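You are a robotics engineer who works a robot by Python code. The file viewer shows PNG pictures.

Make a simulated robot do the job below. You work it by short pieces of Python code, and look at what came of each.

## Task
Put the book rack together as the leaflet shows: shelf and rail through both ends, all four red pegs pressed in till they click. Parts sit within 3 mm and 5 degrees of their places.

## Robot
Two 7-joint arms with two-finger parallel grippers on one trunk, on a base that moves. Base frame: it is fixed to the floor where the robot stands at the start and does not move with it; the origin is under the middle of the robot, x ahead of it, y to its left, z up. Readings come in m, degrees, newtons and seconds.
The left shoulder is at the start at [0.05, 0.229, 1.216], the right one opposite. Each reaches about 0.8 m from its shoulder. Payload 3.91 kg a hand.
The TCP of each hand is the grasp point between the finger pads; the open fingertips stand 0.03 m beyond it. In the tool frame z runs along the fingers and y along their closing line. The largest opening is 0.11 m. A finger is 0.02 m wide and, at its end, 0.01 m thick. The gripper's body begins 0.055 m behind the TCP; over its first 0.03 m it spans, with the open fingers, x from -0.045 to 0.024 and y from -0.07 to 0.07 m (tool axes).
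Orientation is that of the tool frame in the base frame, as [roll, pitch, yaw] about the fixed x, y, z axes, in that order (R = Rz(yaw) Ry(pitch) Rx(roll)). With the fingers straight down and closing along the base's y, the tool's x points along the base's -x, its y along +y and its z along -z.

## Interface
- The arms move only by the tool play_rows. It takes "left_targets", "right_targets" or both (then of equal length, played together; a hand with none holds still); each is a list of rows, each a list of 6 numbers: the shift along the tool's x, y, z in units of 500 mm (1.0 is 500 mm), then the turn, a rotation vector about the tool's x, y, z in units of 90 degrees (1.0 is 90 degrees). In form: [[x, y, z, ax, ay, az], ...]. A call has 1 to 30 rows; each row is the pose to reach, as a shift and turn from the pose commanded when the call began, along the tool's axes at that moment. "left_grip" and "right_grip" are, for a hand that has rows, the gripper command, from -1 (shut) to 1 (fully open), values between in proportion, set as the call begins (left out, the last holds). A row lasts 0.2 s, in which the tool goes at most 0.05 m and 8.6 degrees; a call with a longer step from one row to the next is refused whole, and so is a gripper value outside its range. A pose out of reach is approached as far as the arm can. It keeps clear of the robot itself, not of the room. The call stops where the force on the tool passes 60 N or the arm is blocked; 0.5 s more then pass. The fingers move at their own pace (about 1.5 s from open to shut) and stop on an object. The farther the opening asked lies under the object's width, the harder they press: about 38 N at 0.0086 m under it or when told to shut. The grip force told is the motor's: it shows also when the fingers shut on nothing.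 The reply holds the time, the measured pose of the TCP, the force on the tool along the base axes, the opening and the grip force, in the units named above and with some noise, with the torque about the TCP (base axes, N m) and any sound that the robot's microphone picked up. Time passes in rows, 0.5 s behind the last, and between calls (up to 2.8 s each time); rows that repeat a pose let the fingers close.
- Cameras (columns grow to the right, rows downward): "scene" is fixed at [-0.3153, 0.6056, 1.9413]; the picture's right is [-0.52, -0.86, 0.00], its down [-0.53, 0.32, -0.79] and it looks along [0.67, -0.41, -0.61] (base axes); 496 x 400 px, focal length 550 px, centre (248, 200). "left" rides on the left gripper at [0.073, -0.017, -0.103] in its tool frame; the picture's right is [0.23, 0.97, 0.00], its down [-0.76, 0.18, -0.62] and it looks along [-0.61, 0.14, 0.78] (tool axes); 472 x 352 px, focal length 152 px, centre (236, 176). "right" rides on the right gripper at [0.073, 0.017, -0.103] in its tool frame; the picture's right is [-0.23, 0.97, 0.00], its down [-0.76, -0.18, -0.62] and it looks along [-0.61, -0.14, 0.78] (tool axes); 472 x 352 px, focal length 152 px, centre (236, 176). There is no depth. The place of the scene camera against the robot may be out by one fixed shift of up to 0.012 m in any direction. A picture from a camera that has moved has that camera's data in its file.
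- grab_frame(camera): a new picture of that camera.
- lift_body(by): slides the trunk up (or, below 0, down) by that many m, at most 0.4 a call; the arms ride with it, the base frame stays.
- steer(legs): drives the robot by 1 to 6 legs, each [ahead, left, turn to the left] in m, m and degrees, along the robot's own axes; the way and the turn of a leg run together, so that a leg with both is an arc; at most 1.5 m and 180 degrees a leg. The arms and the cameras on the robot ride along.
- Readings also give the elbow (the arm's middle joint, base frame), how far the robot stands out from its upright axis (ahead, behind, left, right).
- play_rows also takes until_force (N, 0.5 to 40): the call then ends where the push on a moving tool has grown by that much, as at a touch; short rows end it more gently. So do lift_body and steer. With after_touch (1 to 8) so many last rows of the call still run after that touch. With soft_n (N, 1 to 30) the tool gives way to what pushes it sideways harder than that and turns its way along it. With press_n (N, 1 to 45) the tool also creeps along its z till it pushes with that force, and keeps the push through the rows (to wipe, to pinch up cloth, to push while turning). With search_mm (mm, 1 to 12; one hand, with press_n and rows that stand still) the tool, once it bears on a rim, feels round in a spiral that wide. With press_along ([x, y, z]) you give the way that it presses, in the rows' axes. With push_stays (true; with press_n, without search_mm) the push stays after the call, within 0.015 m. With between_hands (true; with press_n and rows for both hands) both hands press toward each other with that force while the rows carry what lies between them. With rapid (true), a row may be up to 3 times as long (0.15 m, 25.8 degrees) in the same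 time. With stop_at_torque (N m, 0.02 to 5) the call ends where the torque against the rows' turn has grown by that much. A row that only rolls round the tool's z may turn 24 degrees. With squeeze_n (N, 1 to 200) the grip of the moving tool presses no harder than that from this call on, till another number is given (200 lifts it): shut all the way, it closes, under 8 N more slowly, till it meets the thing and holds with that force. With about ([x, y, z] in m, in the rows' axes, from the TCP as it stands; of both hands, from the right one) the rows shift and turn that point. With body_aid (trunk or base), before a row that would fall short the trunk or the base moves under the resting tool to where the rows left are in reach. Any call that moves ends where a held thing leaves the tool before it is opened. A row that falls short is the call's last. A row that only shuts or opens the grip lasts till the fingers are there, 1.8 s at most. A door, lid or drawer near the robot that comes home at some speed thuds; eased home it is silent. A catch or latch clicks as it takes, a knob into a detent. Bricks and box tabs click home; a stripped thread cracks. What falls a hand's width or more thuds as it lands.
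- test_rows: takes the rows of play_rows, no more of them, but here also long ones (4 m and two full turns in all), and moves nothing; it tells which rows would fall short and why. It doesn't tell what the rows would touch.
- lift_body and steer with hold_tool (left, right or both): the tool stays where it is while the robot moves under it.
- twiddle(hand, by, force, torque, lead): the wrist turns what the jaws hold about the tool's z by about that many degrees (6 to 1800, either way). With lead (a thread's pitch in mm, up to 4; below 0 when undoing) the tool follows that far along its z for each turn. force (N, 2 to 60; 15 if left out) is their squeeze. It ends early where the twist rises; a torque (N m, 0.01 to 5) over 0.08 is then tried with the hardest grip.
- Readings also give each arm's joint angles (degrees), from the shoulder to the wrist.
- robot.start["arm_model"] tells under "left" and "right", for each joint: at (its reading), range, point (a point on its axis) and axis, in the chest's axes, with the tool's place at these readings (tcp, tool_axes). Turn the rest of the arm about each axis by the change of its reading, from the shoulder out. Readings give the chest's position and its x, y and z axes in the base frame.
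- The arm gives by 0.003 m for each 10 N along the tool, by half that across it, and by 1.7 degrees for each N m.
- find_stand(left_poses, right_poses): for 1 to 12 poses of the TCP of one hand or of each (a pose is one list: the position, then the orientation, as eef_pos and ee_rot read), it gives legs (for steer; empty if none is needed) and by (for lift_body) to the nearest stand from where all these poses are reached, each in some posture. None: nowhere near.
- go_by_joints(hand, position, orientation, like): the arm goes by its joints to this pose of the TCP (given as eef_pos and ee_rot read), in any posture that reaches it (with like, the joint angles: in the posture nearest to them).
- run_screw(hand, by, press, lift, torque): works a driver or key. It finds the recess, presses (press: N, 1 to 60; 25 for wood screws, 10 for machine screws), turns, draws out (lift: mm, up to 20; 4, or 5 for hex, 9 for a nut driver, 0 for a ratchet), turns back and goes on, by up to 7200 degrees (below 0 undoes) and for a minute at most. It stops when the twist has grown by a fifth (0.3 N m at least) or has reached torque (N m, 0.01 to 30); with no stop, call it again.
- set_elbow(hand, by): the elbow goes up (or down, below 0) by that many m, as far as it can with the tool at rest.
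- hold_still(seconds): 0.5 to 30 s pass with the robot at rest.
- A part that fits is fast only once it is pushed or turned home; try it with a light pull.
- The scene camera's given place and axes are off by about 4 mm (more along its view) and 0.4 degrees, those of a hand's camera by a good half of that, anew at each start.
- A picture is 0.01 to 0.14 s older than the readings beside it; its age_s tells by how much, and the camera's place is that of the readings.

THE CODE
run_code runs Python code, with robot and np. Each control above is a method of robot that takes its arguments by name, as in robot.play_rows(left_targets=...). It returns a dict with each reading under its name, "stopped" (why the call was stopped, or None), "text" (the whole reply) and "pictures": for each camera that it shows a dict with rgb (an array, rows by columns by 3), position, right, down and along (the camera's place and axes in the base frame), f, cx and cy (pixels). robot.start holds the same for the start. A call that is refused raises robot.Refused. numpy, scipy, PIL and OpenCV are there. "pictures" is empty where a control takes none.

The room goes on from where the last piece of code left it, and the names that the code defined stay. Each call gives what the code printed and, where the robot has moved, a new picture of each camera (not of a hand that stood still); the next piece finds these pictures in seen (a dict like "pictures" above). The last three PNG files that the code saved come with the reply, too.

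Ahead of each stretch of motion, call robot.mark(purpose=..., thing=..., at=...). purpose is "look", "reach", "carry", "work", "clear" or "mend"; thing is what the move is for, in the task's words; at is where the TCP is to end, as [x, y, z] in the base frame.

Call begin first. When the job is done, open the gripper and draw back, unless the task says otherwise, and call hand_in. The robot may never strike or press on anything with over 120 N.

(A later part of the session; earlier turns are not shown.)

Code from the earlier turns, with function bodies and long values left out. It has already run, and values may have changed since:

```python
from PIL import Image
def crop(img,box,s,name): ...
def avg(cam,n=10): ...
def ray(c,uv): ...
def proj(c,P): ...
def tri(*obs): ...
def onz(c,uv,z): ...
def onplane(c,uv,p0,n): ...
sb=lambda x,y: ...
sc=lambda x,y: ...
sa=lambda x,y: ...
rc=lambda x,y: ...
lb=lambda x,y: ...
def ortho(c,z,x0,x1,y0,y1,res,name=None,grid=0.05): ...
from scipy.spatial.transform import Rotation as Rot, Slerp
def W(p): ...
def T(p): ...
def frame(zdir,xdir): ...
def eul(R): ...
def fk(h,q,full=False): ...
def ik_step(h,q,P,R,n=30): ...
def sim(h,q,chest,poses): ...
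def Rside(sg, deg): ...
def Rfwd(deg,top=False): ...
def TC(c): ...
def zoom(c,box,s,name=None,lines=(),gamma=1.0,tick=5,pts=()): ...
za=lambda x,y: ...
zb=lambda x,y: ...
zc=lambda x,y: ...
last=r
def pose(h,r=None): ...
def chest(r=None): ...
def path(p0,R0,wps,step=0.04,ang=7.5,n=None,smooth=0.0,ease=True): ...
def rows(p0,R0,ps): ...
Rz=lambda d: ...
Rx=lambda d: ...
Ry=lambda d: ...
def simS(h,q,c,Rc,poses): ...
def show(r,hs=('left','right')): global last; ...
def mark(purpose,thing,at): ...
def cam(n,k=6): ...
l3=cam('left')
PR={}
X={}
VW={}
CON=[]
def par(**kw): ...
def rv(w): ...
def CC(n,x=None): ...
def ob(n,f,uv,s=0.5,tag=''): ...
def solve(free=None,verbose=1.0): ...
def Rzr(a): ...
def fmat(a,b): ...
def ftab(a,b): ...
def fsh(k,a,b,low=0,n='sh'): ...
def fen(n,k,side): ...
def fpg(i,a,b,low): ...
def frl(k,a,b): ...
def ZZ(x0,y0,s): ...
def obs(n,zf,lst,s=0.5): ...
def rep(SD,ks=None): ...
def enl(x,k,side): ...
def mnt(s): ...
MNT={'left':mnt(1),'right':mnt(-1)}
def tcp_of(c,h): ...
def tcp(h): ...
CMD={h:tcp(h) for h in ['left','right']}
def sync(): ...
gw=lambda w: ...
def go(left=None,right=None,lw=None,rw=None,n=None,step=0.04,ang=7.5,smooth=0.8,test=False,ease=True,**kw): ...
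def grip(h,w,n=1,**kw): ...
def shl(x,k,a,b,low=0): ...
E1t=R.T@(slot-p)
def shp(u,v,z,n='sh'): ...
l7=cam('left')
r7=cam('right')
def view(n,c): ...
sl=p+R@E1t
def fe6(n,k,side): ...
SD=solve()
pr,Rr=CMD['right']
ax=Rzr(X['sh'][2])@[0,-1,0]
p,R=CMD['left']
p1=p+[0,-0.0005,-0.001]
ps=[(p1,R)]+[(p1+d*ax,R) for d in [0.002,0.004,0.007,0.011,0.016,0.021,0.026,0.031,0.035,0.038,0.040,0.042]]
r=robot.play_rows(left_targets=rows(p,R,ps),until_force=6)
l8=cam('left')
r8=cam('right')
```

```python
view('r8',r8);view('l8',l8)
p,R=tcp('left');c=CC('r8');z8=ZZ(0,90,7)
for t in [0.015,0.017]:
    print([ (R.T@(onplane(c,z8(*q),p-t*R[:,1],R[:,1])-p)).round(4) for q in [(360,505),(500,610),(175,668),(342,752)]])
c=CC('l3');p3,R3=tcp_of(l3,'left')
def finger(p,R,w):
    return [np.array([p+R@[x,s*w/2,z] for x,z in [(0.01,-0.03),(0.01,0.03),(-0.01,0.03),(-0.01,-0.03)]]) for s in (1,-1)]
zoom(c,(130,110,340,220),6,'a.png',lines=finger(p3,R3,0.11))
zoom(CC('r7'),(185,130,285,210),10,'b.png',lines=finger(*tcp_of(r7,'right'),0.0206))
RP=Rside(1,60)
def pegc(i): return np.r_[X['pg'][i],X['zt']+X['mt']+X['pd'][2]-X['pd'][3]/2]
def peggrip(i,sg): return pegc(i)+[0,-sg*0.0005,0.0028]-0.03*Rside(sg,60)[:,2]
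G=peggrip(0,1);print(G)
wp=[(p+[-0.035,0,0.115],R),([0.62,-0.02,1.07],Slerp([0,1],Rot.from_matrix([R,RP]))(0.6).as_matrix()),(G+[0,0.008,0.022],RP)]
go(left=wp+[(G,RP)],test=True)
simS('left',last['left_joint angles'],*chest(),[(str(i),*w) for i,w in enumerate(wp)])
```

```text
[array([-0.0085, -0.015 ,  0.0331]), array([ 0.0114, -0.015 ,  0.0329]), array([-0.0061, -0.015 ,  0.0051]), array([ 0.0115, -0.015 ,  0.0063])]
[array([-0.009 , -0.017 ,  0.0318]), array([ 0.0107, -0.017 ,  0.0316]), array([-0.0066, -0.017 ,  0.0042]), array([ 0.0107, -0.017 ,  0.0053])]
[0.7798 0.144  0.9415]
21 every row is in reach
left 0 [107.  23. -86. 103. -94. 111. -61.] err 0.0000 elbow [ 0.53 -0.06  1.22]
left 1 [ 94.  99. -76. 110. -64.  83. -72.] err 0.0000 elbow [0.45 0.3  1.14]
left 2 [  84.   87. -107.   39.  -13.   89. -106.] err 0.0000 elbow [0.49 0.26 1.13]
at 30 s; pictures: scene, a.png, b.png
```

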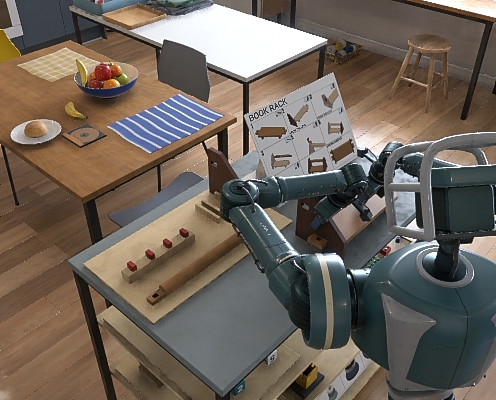

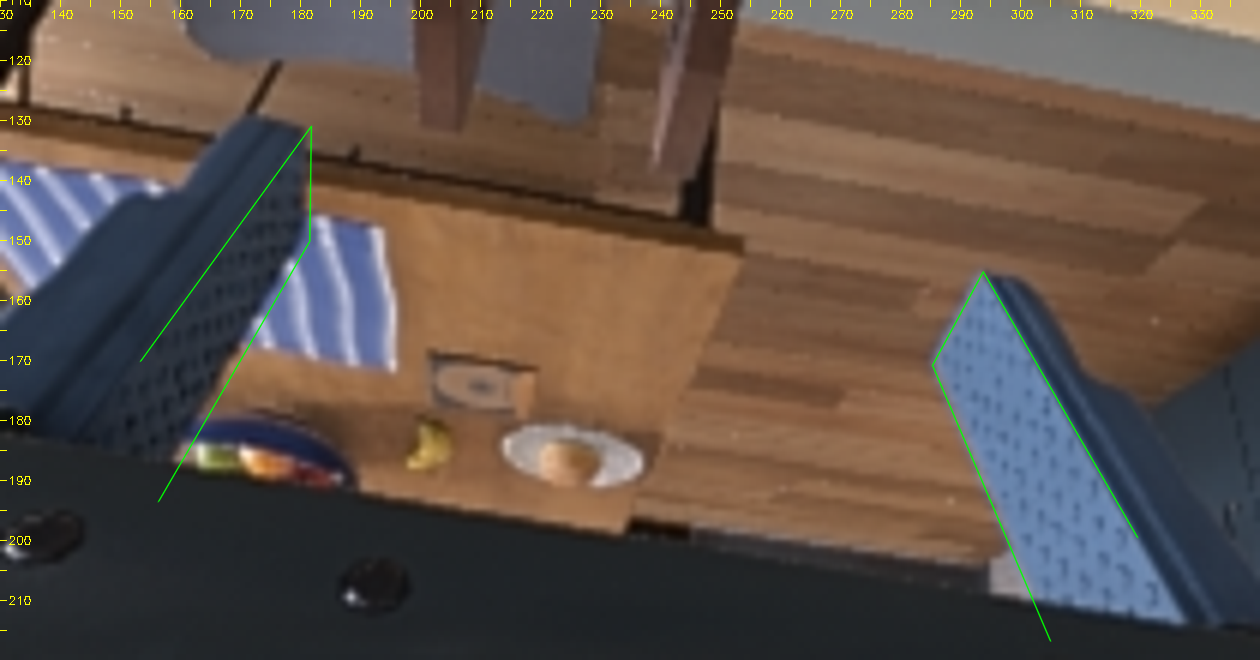

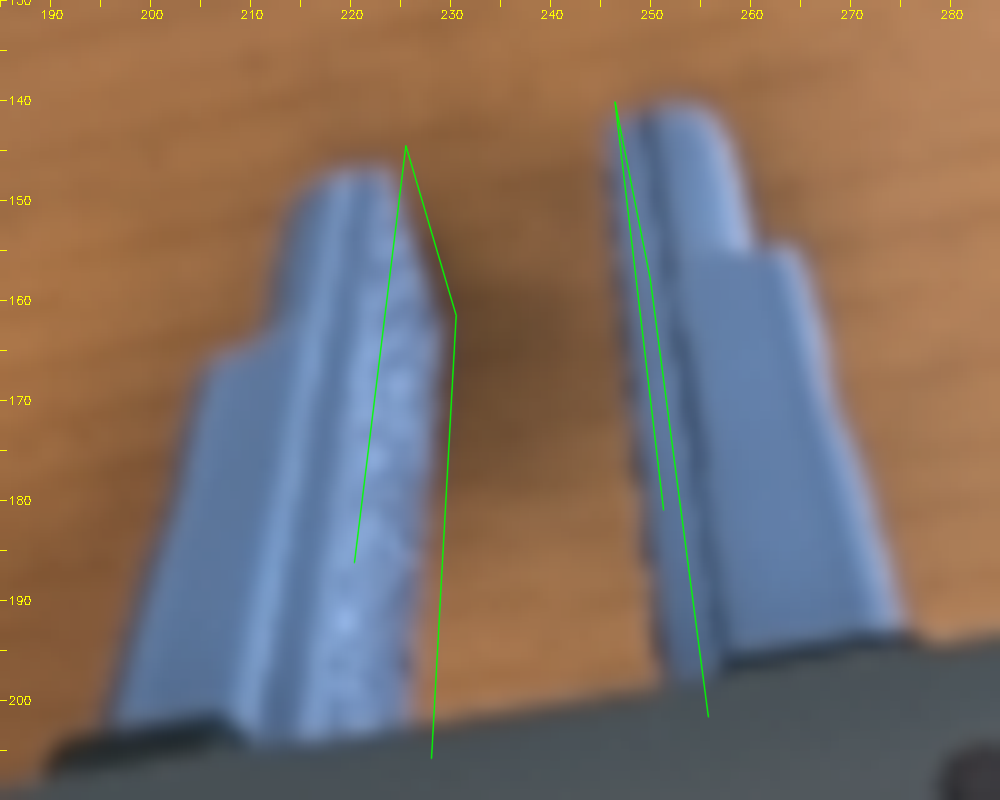

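```python
for n,h in (('lT','left'),('rT','right')):
    m=MNT[h];view(n,dict(position=m[0],right=m[1][:,0],down=m[1][:,1],along=m[1][:,2],f=151.6,cx=236.,cy=176.));PR['v_'+n][1][:]=[.0001]*3+[.0002]*3
par(tipz=(0.03,0.001))
ft=lambda x_,y_:(lambda x:np.array([x_,y_,x['tipz']]))
obs('lT',ZZ(130,110,6),[(ft(.01,-.055),(305,124)),(ft(-.01,-.055),(306,238)),(ft(.01,.055),(981,270)),(ft(-.01,.055),(929,364))],0.35)
obs('rT',ZZ(185,130,10),[(ft(.01,-.0103),(391,161)),(ft(-.01,-.0103),(443,327)),(ft(.01,.0103),(601,116))],0.35)
obs('rT',ZZ(110,125,8),[(ft(.01,-.055),(571,248)),(ft(-.01,-.055),(633,366))],0.35)
SD=solve();rep(SD,['cl','cr','tipz','pg','zt','mt','pd','sh'])
G=peggrip(0,1)
p,R=CMD['left']
mark('clear','first end',p+[-0.035,0,0.115])
go(left=[(p+[0,0.0015,-0.0008],R)],lw=0.046,n=2)
sync();p,R=CMD['left']
mark('reach','first red peg',G)
wp=[(p+[-0.035,0,0.115],R),([0.62,-0.02,1.07],Slerp([0,1],Rot.from_matrix([R,RP]))(0.6).as_matrix()),(G+[0,0.012,0.04],RP),(G+[0,0.006,0.02],RP)]
go(left=wp,smooth=0.6)
l9=cam('left');s9=cam('scene');r9=cam('right');view('l9',l9)
def box(c,h,R=np.eye(3)):
    P=lambda a,b,d:c+R@(np.array([a,b,d])*h)
    return [np.array([P(-1,-1,d),P(1,-1,d),P(1,1,d),P(-1,1,d),P(-1,-1,d)]) for d in (1,-1)]+[np.array([P(a,b,1),P(a,b,-1)]) for a in (1,-1) for b in (1,-1)]
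hd=lambda:np.array([X['pd'][0],X['pd'][1],X['pd'][3]/2])
zoom(CC('l9'),(185,85,305,205),9,'a.png',lines=box(pegc(0),hd())+box(pegc(1),hd()));zoom(CC('l9'),(185,85,305,205),9,'b.png');
```

```text
res 28 r4 (877, 474) [-1.  -0.2]
res 36 r1 (103, 503) [-1.1 -0.1]
res 147 r6 (259, 174) [-1.6  0.9]
res 152 l6 (228, 630) [-0.1  1.4]
cl [-0.0018 -0.0001  0.0001  0.0036  0.0005 -0.0022] +- [0.0003 0.0006 0.0006 0.0018 0.0012 0.0011]
cr [-0.0007 -0.0004 -0.001   0.0032 -0.0001 -0.0032] +- [0.0003 0.0006 0.0007 0.0017 0.0012 0.0014]
tipz [0.0298] +- [0.0007]
pg [ 0.7802  0.1192  0.78    0.0586  0.7798 -0.0015  0.7794 -0.0615] +- [0.0008 0.0009 0.0007 0.0008 0.0007 0.0007 0.0007 0.0006]
zt [0.8783] +- [0.0012]
mt [0.0076] +- [0.001]
pd [0.0127 0.006  0.0451 0.0153] +- [0.0001 0.0003 0.0007 0.0007]
sh [ 0.4923 -0.4725  0.0061] +- [0.0004 0.0004 0.0016]
left p [ 0.502  -0.3172  0.9786] z [ 0.421  0.001 -0.907] y [-0.009  1.    -0.003] F [-0.5  0.2 -0.2] M [-0.03  0.02  0.  ] w 0.0459 g 0.0 
   q [  96.   28.  -94.  104. -107.   99.  -61.] elb [ 0.55 -0.05  1.17]
t 31.4 chest [ 0.0665 -0.0809  1.1358] psi -42.9 ["left joints allow a turn about the tool's z of: [110.0, -240.0]", 'stops so far: 1']
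   left tcp [ 0.5019 -0.3175  0.9786] off mm [ 1.  -3.2  0.5] deg [-0.39  0.21  0.  ]
left p [0.78   0.1502 0.962 ] z [ 0.    -0.866 -0.5  ] y [-1.     0.    -0.001] F [ 0.1 -0.4 -0.1] M [-0.01 -0.02  0.01] w 0.0459 g 0.1 
   q [  87.   87. -111.   38.  -12.   90. -107.] elb [0.49 0.26 1.12]
t 36.0 chest [ 0.0666 -0.0809  1.1359] psi -42.9 ["left joints allow a turn about the tool's z of: [60.0, -280.0]", 'stops so far: 1']
   left tcp [0.78   0.1513 0.9614] off mm [-0.2  0.6  0.3] deg [-0.01  0.02 -0.12]
at 36 s; pictures: scene, left, a.png, b.png
```

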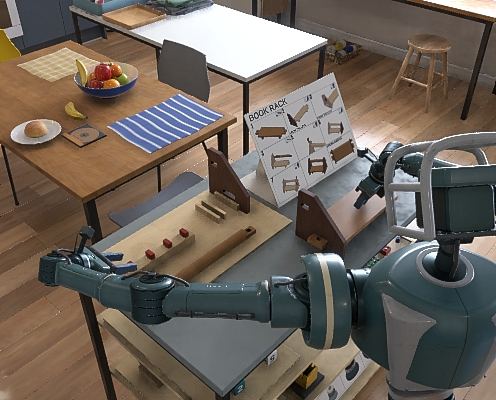

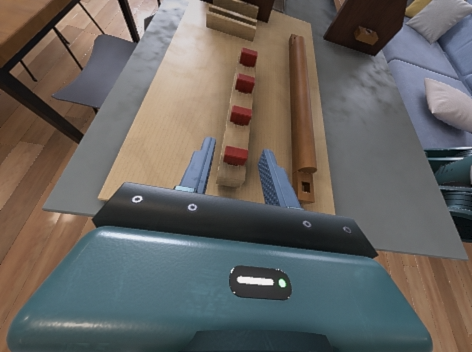

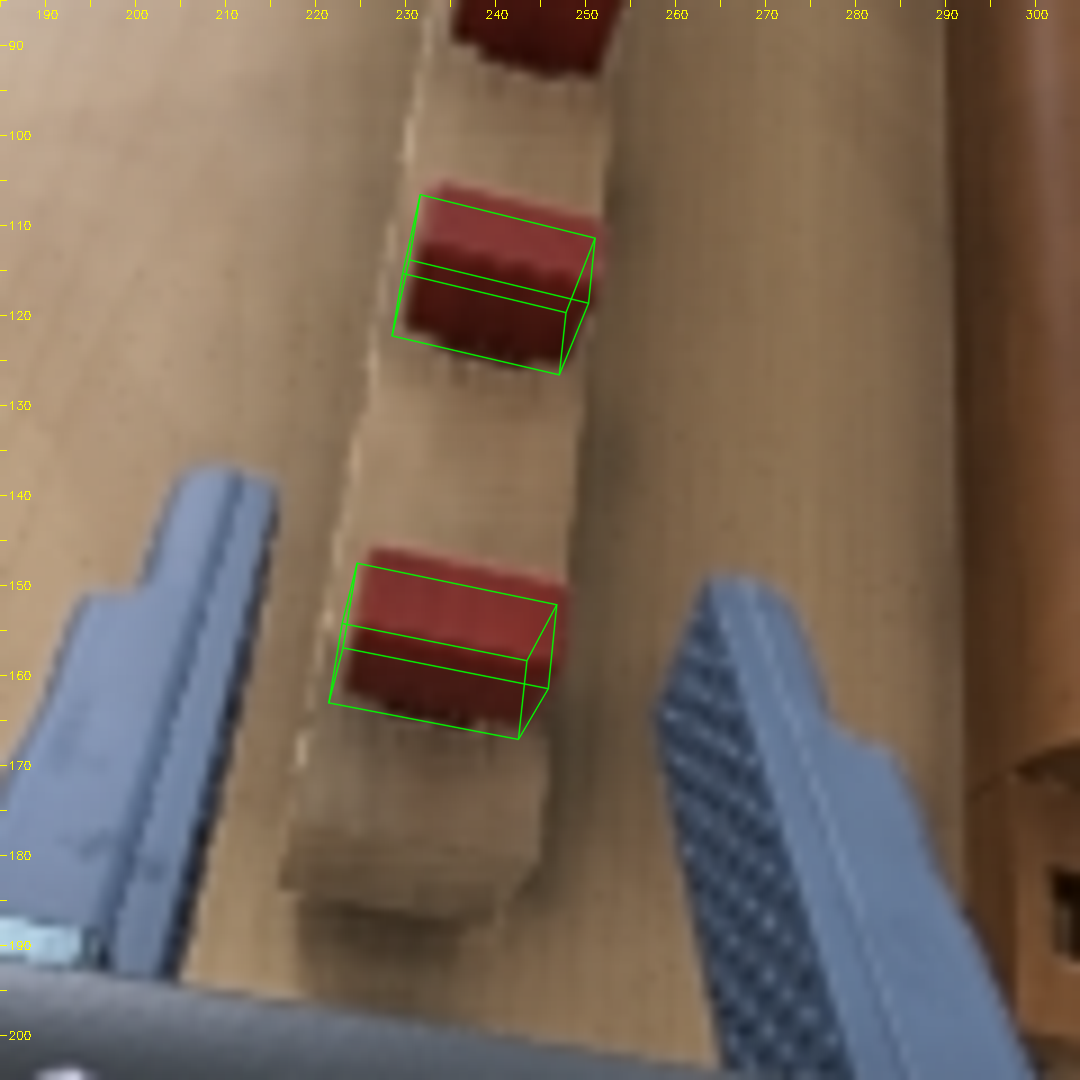

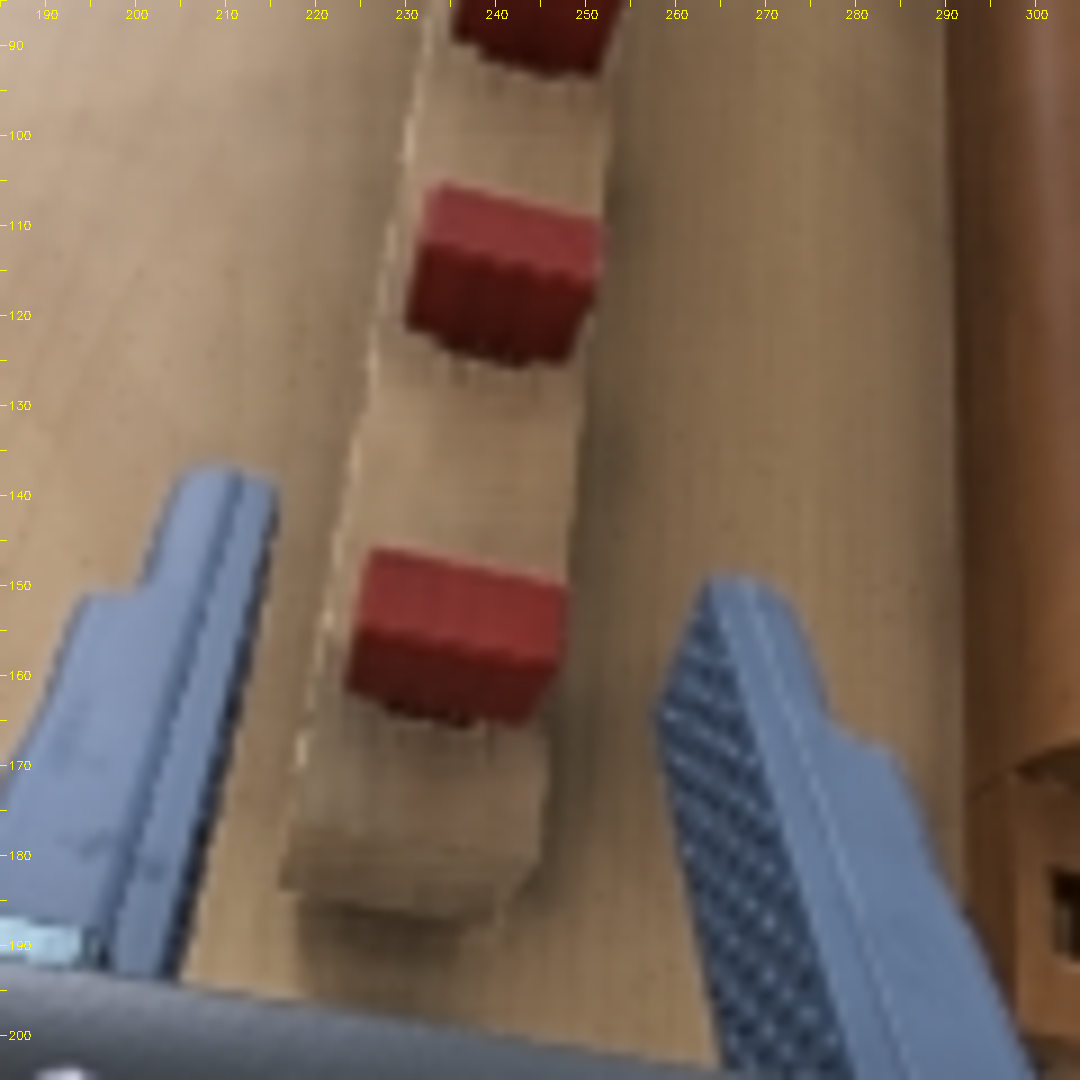

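```python
obs('l9',ZZ(185,85,9),[(fpg(0,1,-1,0),(369,545)),(fpg(0,-1,-1,0),(572,586)),(fpg(0,1,1,1),(341,690)),(fpg(0,-1,1,1),(530,726)),(fpg(0,1,1,0),(354,628)),(fpg(0,-1,1,0),(563,667)),
 (fpg(1,1,-1,0),(434,179)),(fpg(1,-1,-1,0),(607,219)),(fpg(1,1,1,1),(403,327)),(fpg(1,-1,1,1),(569,365)),(fpg(2,-1,1,1),(598,79))],0.35)
obs('lT',ZZ(185,85,9),[(ft(.01,-.023),(281,484)),(ft(.01,.023),(704,574)),(ft(-.01,.023),(651,708))],0.35)
SD=solve();rep(SD,['cl','cr','tipz','pg','zt','mt','pd','sh','v_l9'])
print(peggrip(0,1))
zoom(CC('l9'),(275,20,335,215),6,'a.png',gamma=0.6);zoom(CC('l9'),(285,150,335,215),16,'b.png',gamma=0.6);zoom(CC('l9'),(315,0,415,70),10,'c.png',gamma=0.5);
```

```text
res 36 r1 (103, 503) [-1.1 -0.1]
res 147 r6 (259, 174) [-1.7  0.9]
res 152 l6 (228, 630) [-0.1  1.4]
res 198 lT (651, 708) [-0.5  1.4]
cl [-0.0019  0.0005 -0.0006  0.0041  0.0001 -0.0019] +- [0.0002 0.0005 0.0005 0.0016 0.0011 0.0011]
cr [-0.0007  0.0001 -0.0015  0.0033 -0.0003 -0.0032] +- [0.0003 0.0005 0.0007 0.0017 0.0012 0.0013]
tipz [0.029] +- [0.0006]
pg [ 0.7795  0.1181  0.7792  0.0578  0.7791 -0.0019  0.7787 -0.062 ] +- [0.0005 0.0006 0.0005 0.0006 0.0005 0.0006 0.0005 0.0005]
zt [0.8793] +- [0.0011]
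mt [0.0077] +- [0.001]
pd [0.0127 0.0059 0.0458 0.0162] +- [0.0001 0.0002 0.0006 0.0005]
sh [ 0.492  -0.4725  0.0061] +- [0.0004 0.0004 0.0016]
v_l9 [-0.0003  0.0002  0.0001 -0.0002 -0.0005  0.0002] +- [0.0004 0.0005 0.0005 0.0014 0.0014 0.0014]
[0.7795 0.1436 0.9425]
at 36 s; pictures: a.png, b.png, c.png
```

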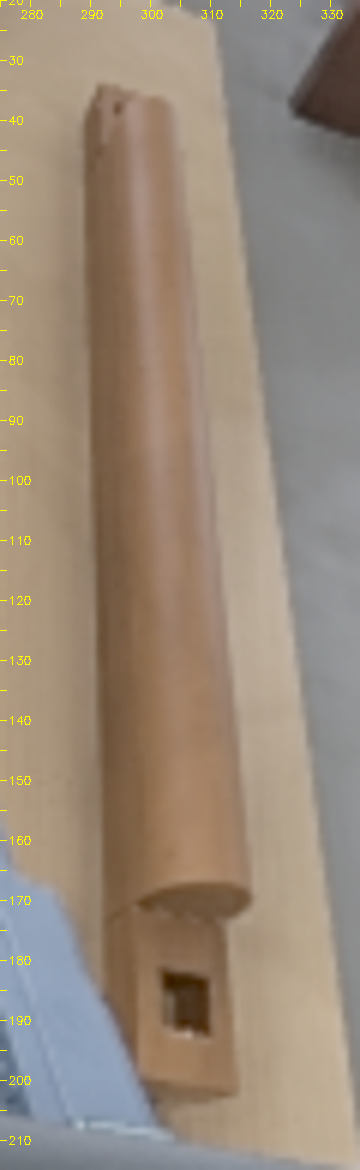

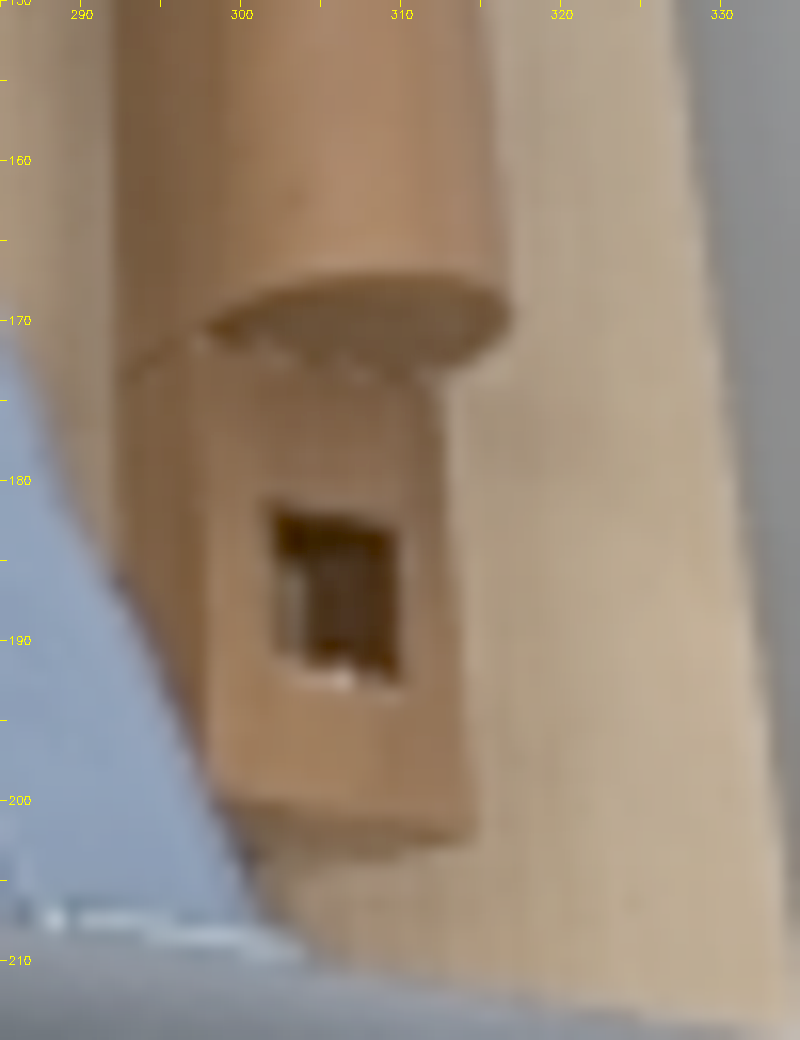

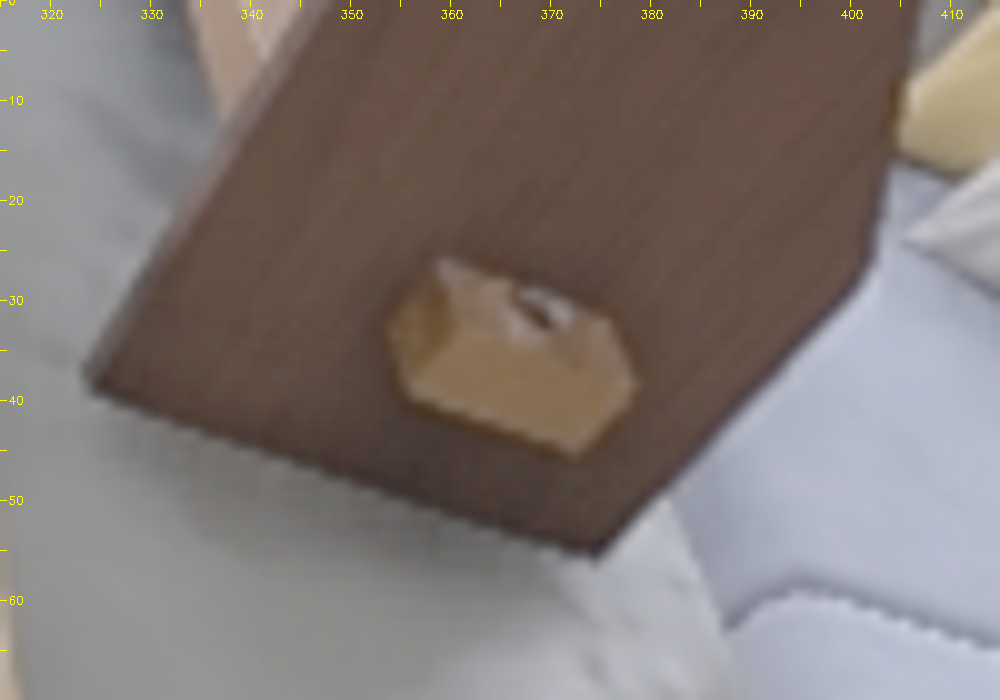

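```python
def peggrip(i,sg): return pegc(i)+[0,-sg*0.0005,0.0025]-0.0293*Rside(sg,60)[:,2]
G=peggrip(0,1);print(G)
go(left=[(G,RP)],step=0.008,until_force=6)
l10=cam('left');view('l10',l10)
if not last['stopped']: grip('left',0)
l11=cam('left');view('l11',l11);print(tcp('left')[0])
a=zoom(CC('l10'),(205,120,280,190),9,lines=box(pegc(0),hd()));b=zoom(CC('l11'),(205,120,280,190),9,gamma=0.7)
Image.fromarray(np.hstack([a,b])).save('a.png')
```

```text
[0.7795 0.143  0.9418]
left p [0.7784 0.1425 0.9426] z [-0.002 -0.865 -0.502] y [-1.     0.002  0.   ] F [-0.4  0.6  0. ] M [0. 0. 0.] w 0.0459 g 0.1 
   q [  83.   86. -112.   40.   -8.   87. -109.] elb [0.5  0.25 1.13]
t 37.4 chest [ 0.0665 -0.0809  1.1358] psi -42.9 ["left joints allow a turn about the tool's z of: [60.0, -280.0]", 'stops so far: 1']
   left tcp [0.7789 0.1431 0.9425] off mm [-0.5  0.1  0.7] deg [ 0.13  0.06 -0.09]
left p [0.7784 0.1423 0.9429] z [ 0.002 -0.866 -0.5  ] y [-1.    -0.001 -0.003] F [ 1.  -0.4  1.5] M [-0.04 -0.02 -0.02] w 0.025 g 38.4 
   q [  83.   86. -112.   40.   -8.   87. -109.] elb [0.49 0.25 1.12]
t 38.1 chest [ 0.0665 -0.081   1.1359] psi -42.9 ["left joints allow a turn about the tool's z of: [60.0, -280.0]", 'stops so far: 1']
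[0.7791 0.1423 0.9427]
at 38 s; pictures: scene, left, a.png
```

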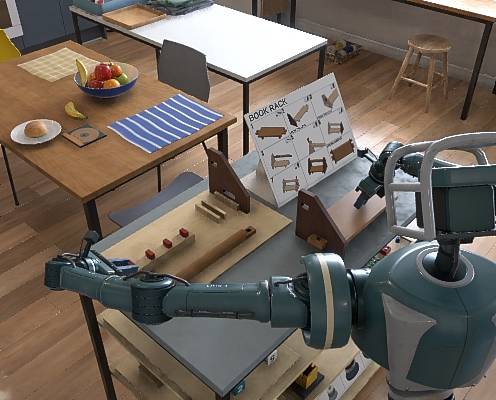

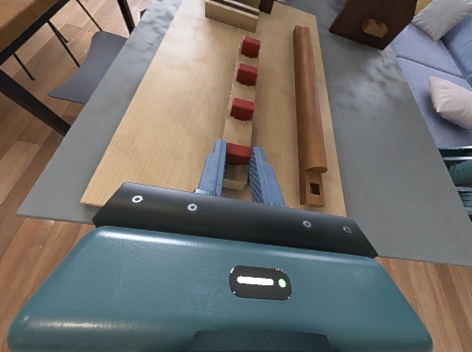

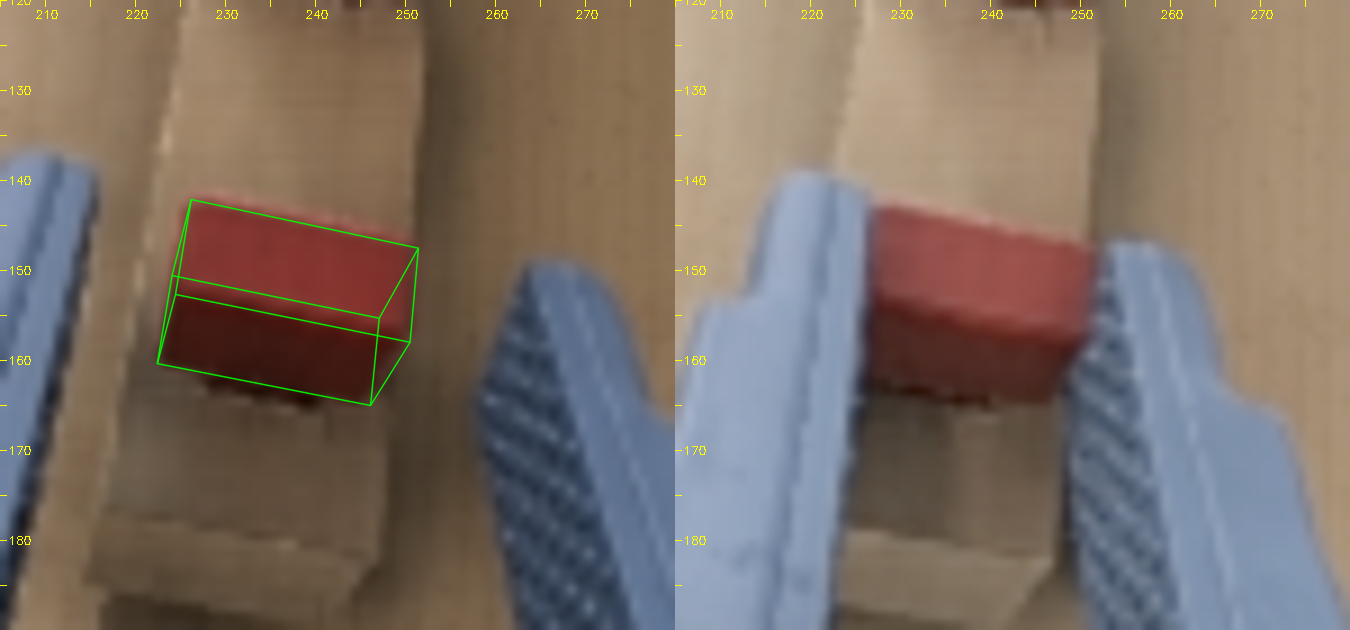

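```python
sync();p,R=CMD['left']
PGt=R.T@(pegc(0)-p);PGt[1]=0;print(PGt)
RI=Rzr(X['sh'][2])@RP
hole=shp(0,X['shd'][0]+X['shd'][4],X['shd'][5]);print(hole)
Pin=hole+[0,0,0.008]-RI@PGt
mark('carry','first red peg',Pin+[0,0,0.036])
go(left=[(p+[0,0,0.033],R)],step=0.011)
if not last['stopped']:
    go(left=[(p+[-0.02,-0.01,0.06],R),([0.55,-0.17,1.005],RI),(Pin+[0,0.03,0.043],RI),(Pin+[0,0.007,0.038],RI)],step=0.035)
l12=cam('left');view('l12',l12);s12=cam('scene');view('s12',s12)
def holeL(b,n='sh'): return [(np.array([fsh('q',a,b,0,n)(X) for a in [(1,1),(1,-1),(-1,-1),(-1,1),(1,1)]]),(0,255,255))]
p,R=tcp('left')
a=zoom(CC('l12'),(200,115,280,205),8,lines=box(p+R@PGt,hd())+holeL(1));b=zoom(CC('l12'),(200,115,280,205),8,gamma=0.6)
Image.fromarray(np.hstack([a,b])).save('a.png');zoom(s12,(265,180,355,270),10,'b.png',gamma=0.7);
```

```text
[-0.0035  0.      0.03  ]
[ 0.491  -0.3005  0.9222]
left p [0.7782 0.1423 0.9765] z [-0.005 -0.865 -0.502] y [-1.     0.005 -0.   ] F [-0.2  0.3 -0.4] M [-0.02 -0.   -0.01] w 0.025 g 38.4 
   q [  89.   89. -107.   42.  -17.   88. -103.] elb [0.49 0.26 1.13]
t 39.6 chest [ 0.0666 -0.0809  1.1358] psi -42.9 ["left joints allow a turn about the tool's z of: [60.0, -270.0]", 'stops so far: 1']
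   left tcp [0.7785 0.1432 0.9758] off mm [-0.6  0.9  0.1] deg [ 0.08 -0.01 -0.09]
left p [ 0.4904 -0.2694  0.9865] z [ 0.008 -0.865 -0.502] y [-1.    -0.008 -0.001] F [-0.5 -0.6 -0.6] M [ 0.    0.   -0.03] w 0.025 g 38.1 
   q [  82.   72.  -94.  132. -126.   27.   31.] elb [0.54 0.19 1.12]
t 43.2 chest [ 0.0665 -0.0809  1.136 ] psi -42.9 ["left joints allow a turn about the tool's z of: [250.0, -150.0]", 'stops so far: 1']
   left tcp [ 0.4906 -0.269   0.9866] off mm [-0.2  0.4  0.3] deg [ 0.05 -0.08  0.18]
at 43 s; pictures: scene, left, a.png, b.png
```

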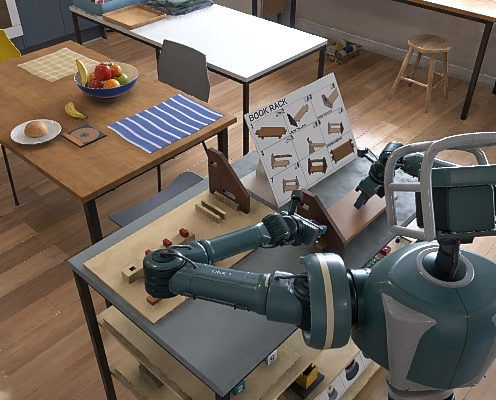

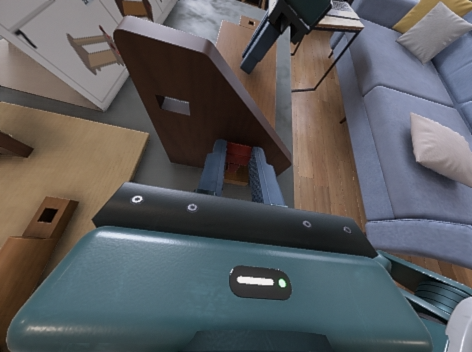

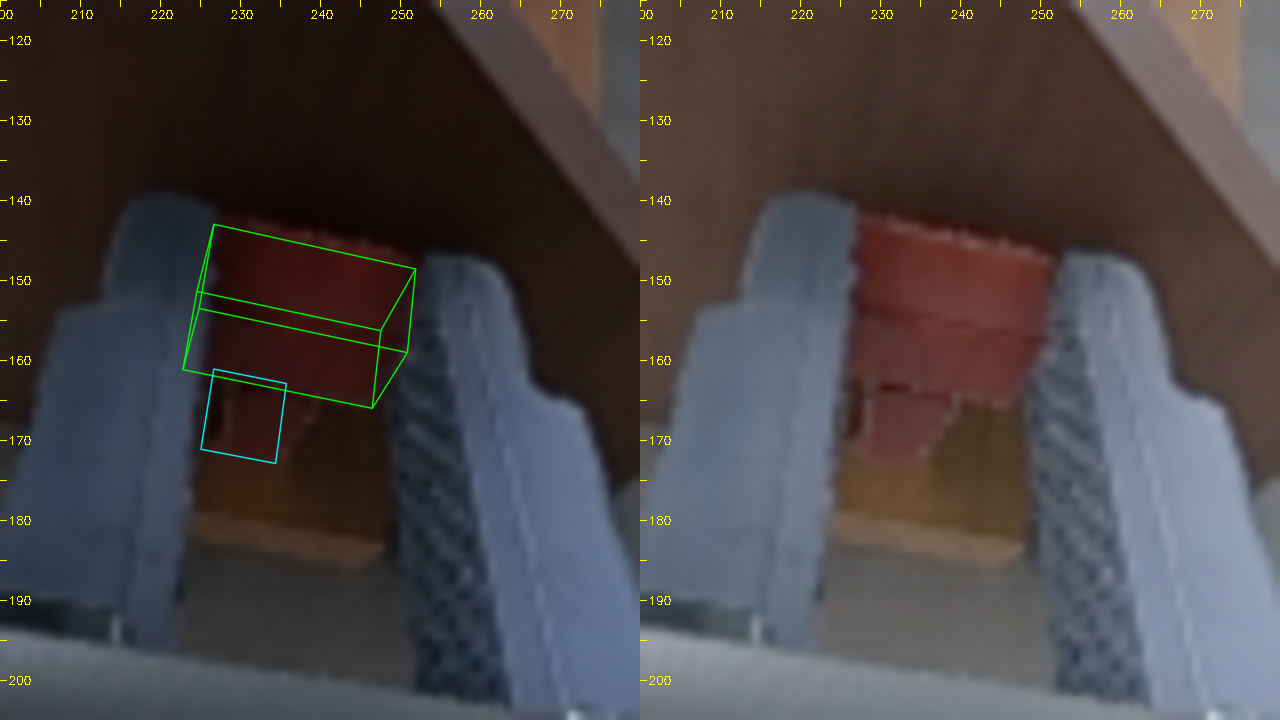

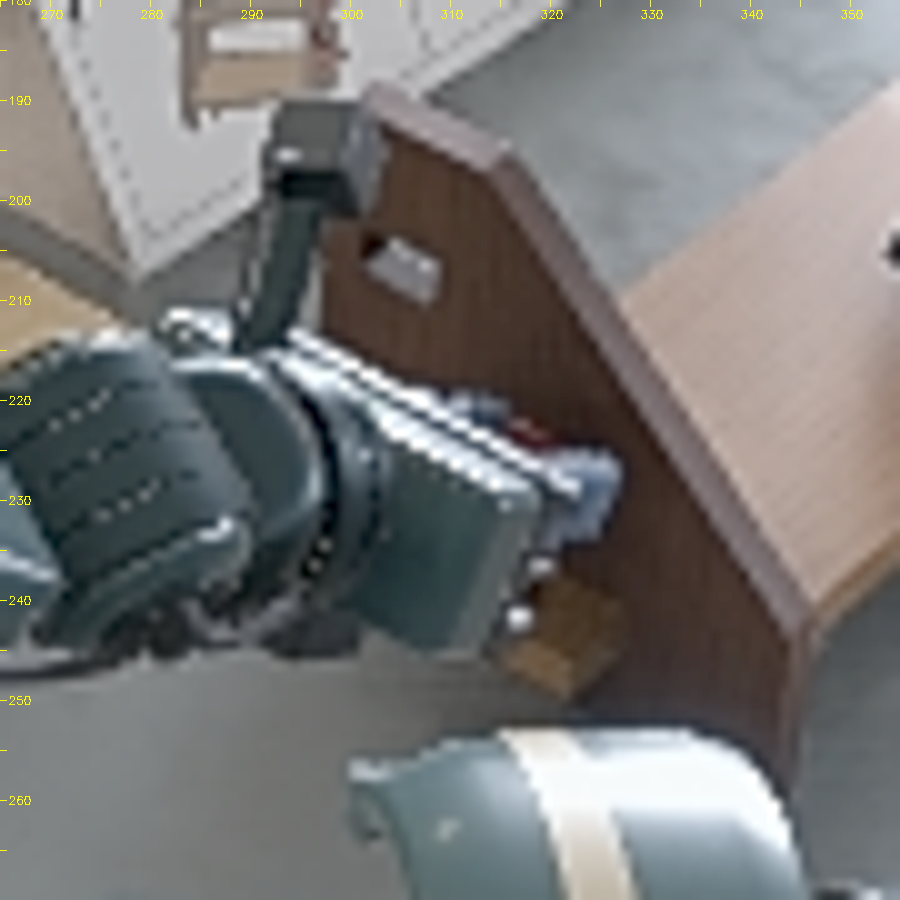

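```python
r12=cam('right');view('r12',r12)
zoom(l12,(105,5,305,180),6,'a.png',gamma=0.55,tick=10);zoom(r12,(0,80,150,260),6,'b.png',gamma=0.6,lines=[np.array([fsh('c',a,b)(X) for a,b in [(1,-1),(1,1),(-1,1),(-1,-1)]])]);zoom(l12,(0,185,100,310),8,'c.png',gamma=0.6);
```

```text
at 43 s; pictures: a.png, b.png, c.png
```

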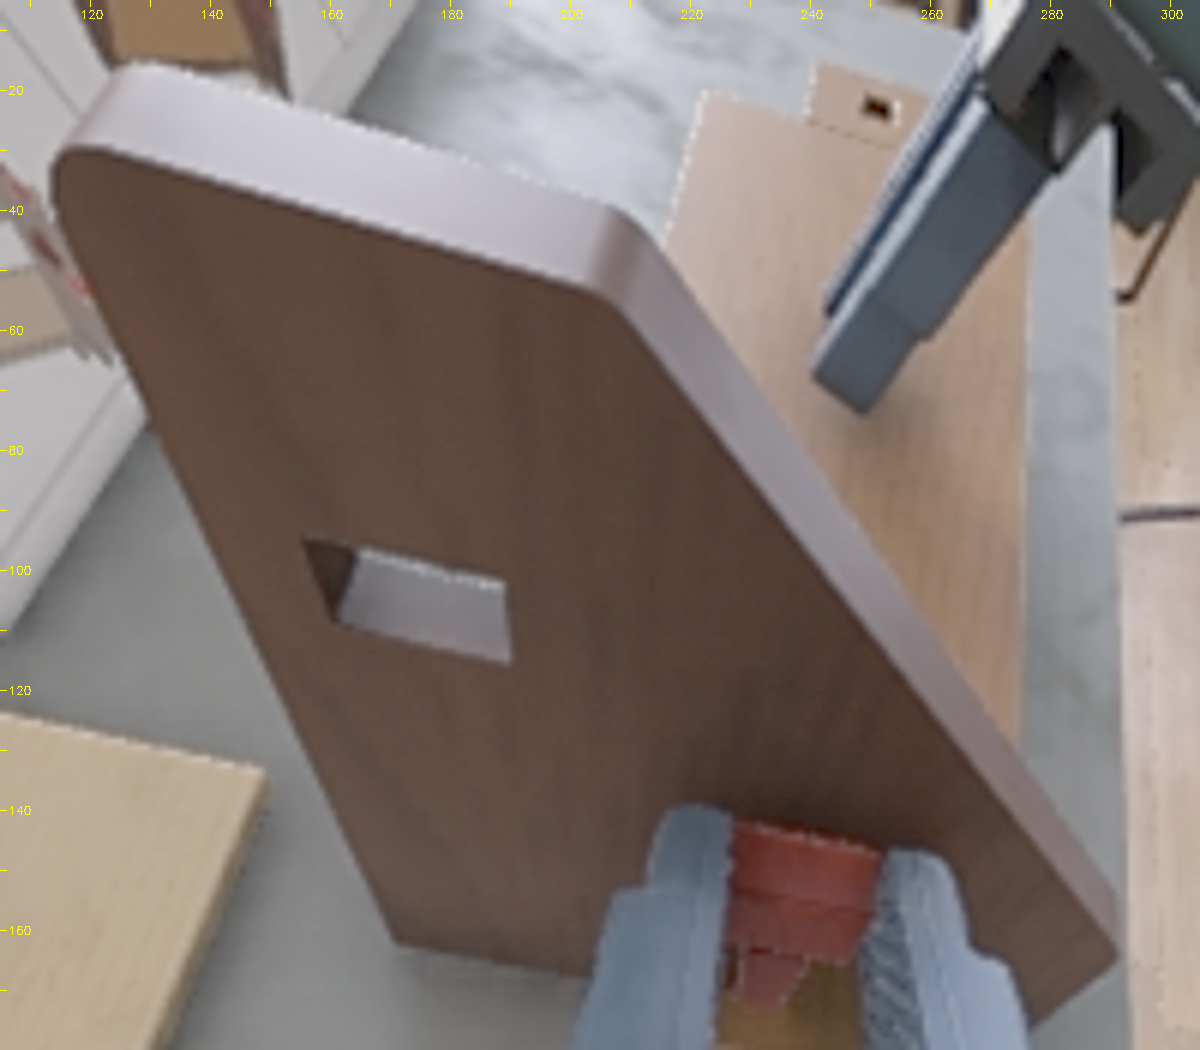

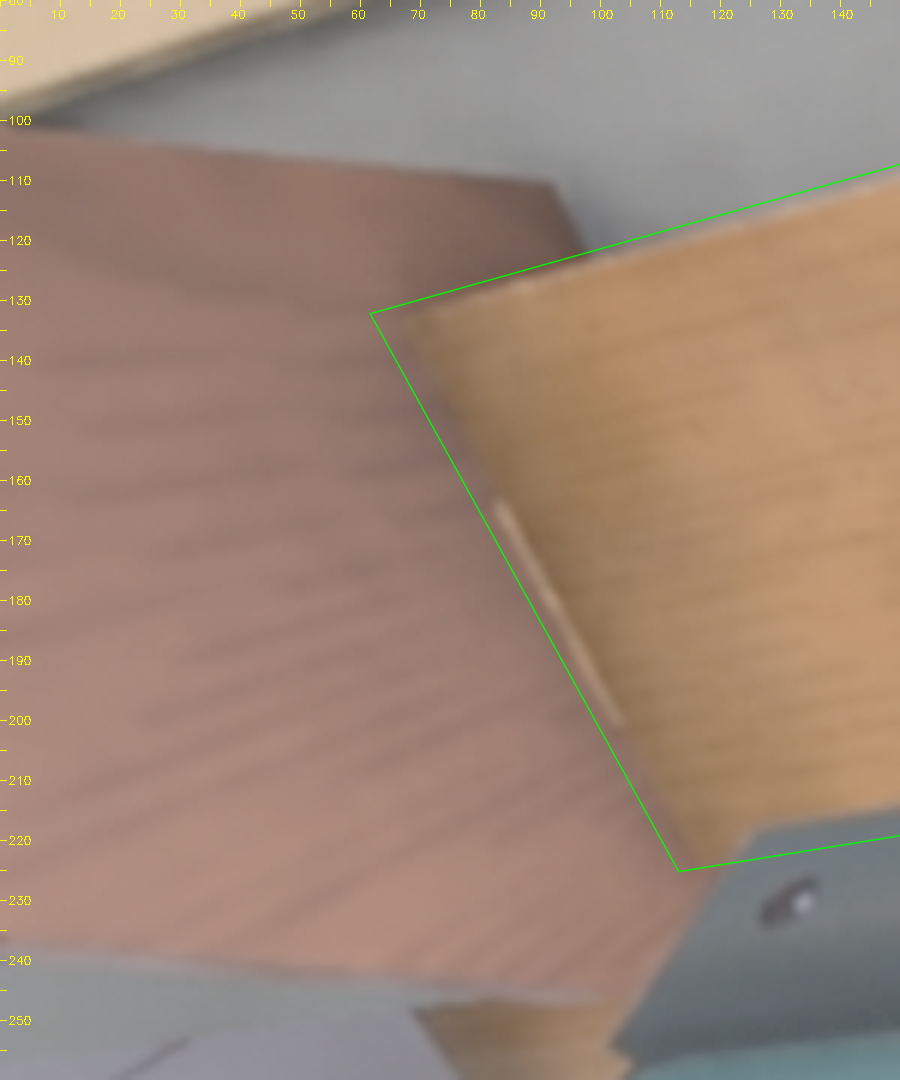

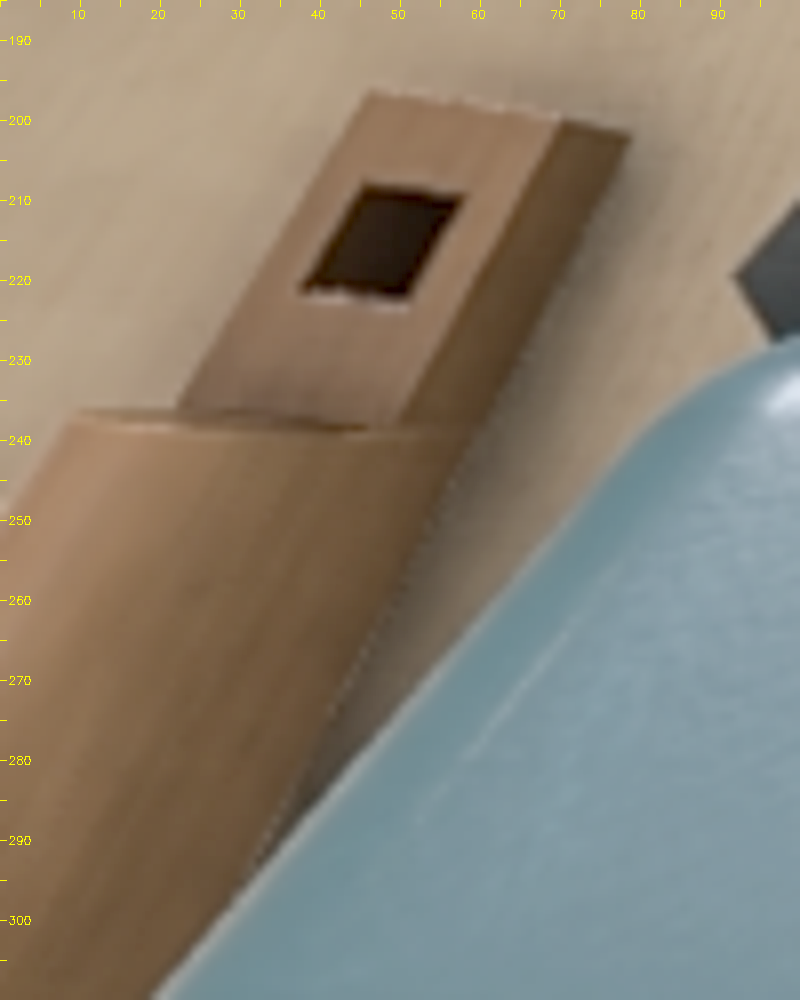

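```python
par(sh2=(X['sh'],[.002,.002,.01]),a12=(np.r_[shp(0,0.157,0.0364),0,0,0.006],[.002,.002,.002,.02,.01,.02]),rt=(0.012,.002),pt1=(np.r_[PGt[0],PGt[2],0],[.001,.001,.02]))
def frq(a,b): return lambda x:np.r_[x['rl'][:2],x['zt']+x['mt']+x['rl'][3]]+Rzr(x['rl'][2])@[a[0]*x['hs'][0],b*(x['shd'][0]+x['shd'][4]+a[1]*x['hs'][1]),0]
def frb(a,b): return lambda x:frl('t',a,b)(x)-[0,0,x['rt']]
obs('l12',ZZ(105,5,6),[(fe6('a12',('u',1,1),1),(299,537)),(fe6('a12',('u',-1,1),1),(503,582)),(fe6('a12',('u',-1,-1),1),(513,666)),(fe6('a12',('u',1,-1),1),(335,623)),(fe6('a12','rb',1),(396,942)),(fe6('a12','ft',1),(1121,956)),(fsh('c',1,-1,0,'sh2'),(703,88)),(fsh('h',0,-1,0,'sh2'),(877,107)),(fsh('t',1,-1,0,'sh2'),(816,63)),(fmat(-1,-1),(264,769))],0.5)
obs('l12',ZZ(0,185,8),[(frl('t',1,-1),(368,88)),(frl('t',-1,-1),(565,116)),(frb(-1,-1),(634,134)),(frq((1,1),-1),(365,181)),(frq((-1,1),-1),(469,193)),(frq((-1,-1),-1),(407,299)),(frq((1,-1),-1),(297,292))],0.5)
obs('l9',ZZ(285,150,16),[(frq((1,-1),1),(268,501)),(frq((-1,-1),1),(399,530)),(frq((-1,1),1),(405,686)),(frq((1,1),1),(275,657)),(frl('t',1,1),(210,790)),(frl('t',-1,1),(482,832))],0.5)
obs('l12',ZZ(200-80,115,8),[(fsh('t',-1,1,0,'sh2'),(1028,543)),(fsh('t',-1,1,1,'sh2'),(1002,570))],0.6)
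obs('r12',ZZ(0,80,6),[(fsh('c',1,1,0,'sh2'),(400,316)),(fsh('c',-1,1,0,'sh2'),(700,876)),(fe6('a12','rb',-1),(552,181))],0.6)
obs('l9',ZZ(315,0,10),[(fe6('a12','rb',1),(92,391)),(fe6('a12','fb',1),(598,562)),(fsh('t',-1,1,0,'sh2'),(640,386)),(fsh('t',-1,1,1,'sh2'),(578,459)),(fsh('t',1,1,1,'sh2'),(404,397))],0.6)
def fpt(n,sg,a,b,low):
    R=Rside(sg,60)
    return lambda x:np.array([x[n][0],0,x[n][1]])+R.T@rv([x[n][2],0,0])@[a*x['pd'][0],b*x['pd'][1],(0.5-low)*x['pd'][3]]
obs('lT',ZZ(200-80,115,8),[(fpt('pt1',1,1,-1,0),(856,214)),(fpt('pt1',1,-1,-1,0),(1058,258)),(fpt('pt1',1,-1,1,0),(1050,341)),(fpt('pt1',1,-1,1,1),(1014,403))],0.4)
CON.append(lambda x:(x['a12'][2]-x['zt']-x['sld'][1])/0.0004)
SD=solve();rep(SD,['sh','sh2','a12','sld','so','zt','mt','rl','rw','rt','pt1','pd','hs','shd','v_l12'])
print(shp(0,X['shd'][0]+X['shd'][4],X['shd'][5],'sh2'),shp(0,0.157,0.0364,'sh2'))
```

```text
res 36 r1 (103, 503) [-1.1 -0.1]
res 147 r6 (259, 174) [-1.8  0.8]
res 152 l6 (228, 630) [-0.1  1.4]
res 155 l6 (1135, 479) [ 0.2 -1. ]
res 198 lT (651, 708) [-0.4  1.4]
sh [ 0.492  -0.4724  0.0058] +- [0.0004 0.0003 0.0016]
sh2 [ 0.492  -0.4742  0.0094] +- [0.0006 0.0006 0.0026]
a12 [ 0.4913 -0.317   0.9161 -0.0052 -0.0014  0.0115] +- [0.0006 0.0006 0.0008 0.0081 0.005  0.0061]
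sld [0.0252 0.0364 0.0076 0.0555 0.118  0.0126] +- [0.0002 0.0005 0.0002 0.0006 0.0007 0.0002]
so [-0.0054] +- [0.0004]
zt [0.8796] +- [0.0007]
mt [0.0073] +- [0.0007]
rl [ 0.6737 -0.0417 -0.0043  0.0135] +- [0.0004 0.0004 0.0024 0.0006]
rw [0.012] +- [0.0003]
rt [0.0128] +- [0.0008]
pt1 [-0.0026  0.0303  0.0091] +- [0.0004 0.0007 0.018 ]
pd [0.0127 0.0059 0.046  0.0164] +- [0.0001 0.0001 0.0005 0.0004]
hs [0.0062 0.0073] +- [0.0001 0.0001]
shd [0.15   0.0601 0.0412 0.0252 0.022  0.0426 0.0131] +- [0.0003 0.0002 0.0002 0.0001 0.0002 0.0006 0.0006]
v_l12 [ 0.     -0.0002  0.0001 -0.0009 -0.0001  0.0004] +- [0.0004 0.0004 0.0004 0.0012 0.0013 0.0014]
[ 0.4903 -0.3022  0.9222] [ 0.4905 -0.3172  0.916 ]
at 43 s; pictures: none, as the robot has not moved
```

```python
sync();p,R=CMD['left']
PGt=np.array([X['pt1'][0],0,X['pt1'][1]]);RI=Rzr(X['sh2'][2])@RP
hole=shp(0,X['shd'][0]+X['shd'][4]+0.0002,X['shd'][5],'sh2')
Pin=hole+[0,0,0.0082]-RI@PGt;print(Pin,p)
def play(h,ps,**kw):
    p,R=CMD[h];r=robot.play_rows(**{h+'_targets':rows(p,R,ps)},**kw);show(r,(h,))
    t=tcp(h);CMD[h]=t if (r['stopped'] or 'press_n' in kw) else ps[-1]
    print('   tcp',t[0],'off mm',((t[0]-ps[-1][0])*1000).round(1),'deg',np.degrees(Rot.from_matrix(t[1]@ps[-1][1].T).as_rotvec()).round(2));return r
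mark('work','first red peg',Pin)
play('left',[(Pin+[0,dv,dz],RI) for dv,dz in [(.004,.035),(.001,.031),(0,.028),(0,.025),(0,.022),(0,.019),(0,.016),(0,.013),(0,.010),(0,.007),(0,.004),(0,.002),(0,0)]],until_force=6)
l13=cam('left');view('l13',l13)
p,R=tcp('left')
a=zoom(CC('l13'),(200,115,280,205),8,lines=box(p+R@PGt,hd())+holeL(1,'sh2'),gamma=0.6);b=zoom(CC('l13'),(200,115,280,205),8,gamma=0.5)
Image.fromarray(np.hstack([a,b])).save('a.png')
```

```text
[ 0.4901 -0.2771  0.9478] [ 0.4906 -0.269   0.9866]
left p [ 0.4911 -0.2771  0.9585] z [ 0.008 -0.867 -0.498] y [-1.    -0.008 -0.003] F [ 1.  -0.2 -1. ] M [ 0.02  0.   -0.02] w 0.025 g 37.9 
   q [  76.   70.  -93.  130. -134.   25.   35.] elb [0.54 0.18 1.1 ]
t 45.9 chest [ 0.0666 -0.081   1.136 ] psi -42.9 ["left joints allow a turn about the tool's z of: [240.0, -200.0]", 'stops so far: 1', "stopped in row 11 (left hand): the force on the tool changed by as much as was asked; the commanded pose now lies on the row's line, as far along as the tool got"]
   tcp [ 0.4899 -0.2756  0.9586] off mm [-0.2  1.4 10.8] deg [-0.05 -0.17 -0.12]
at 46 s; pictures: scene, left, a.png
```

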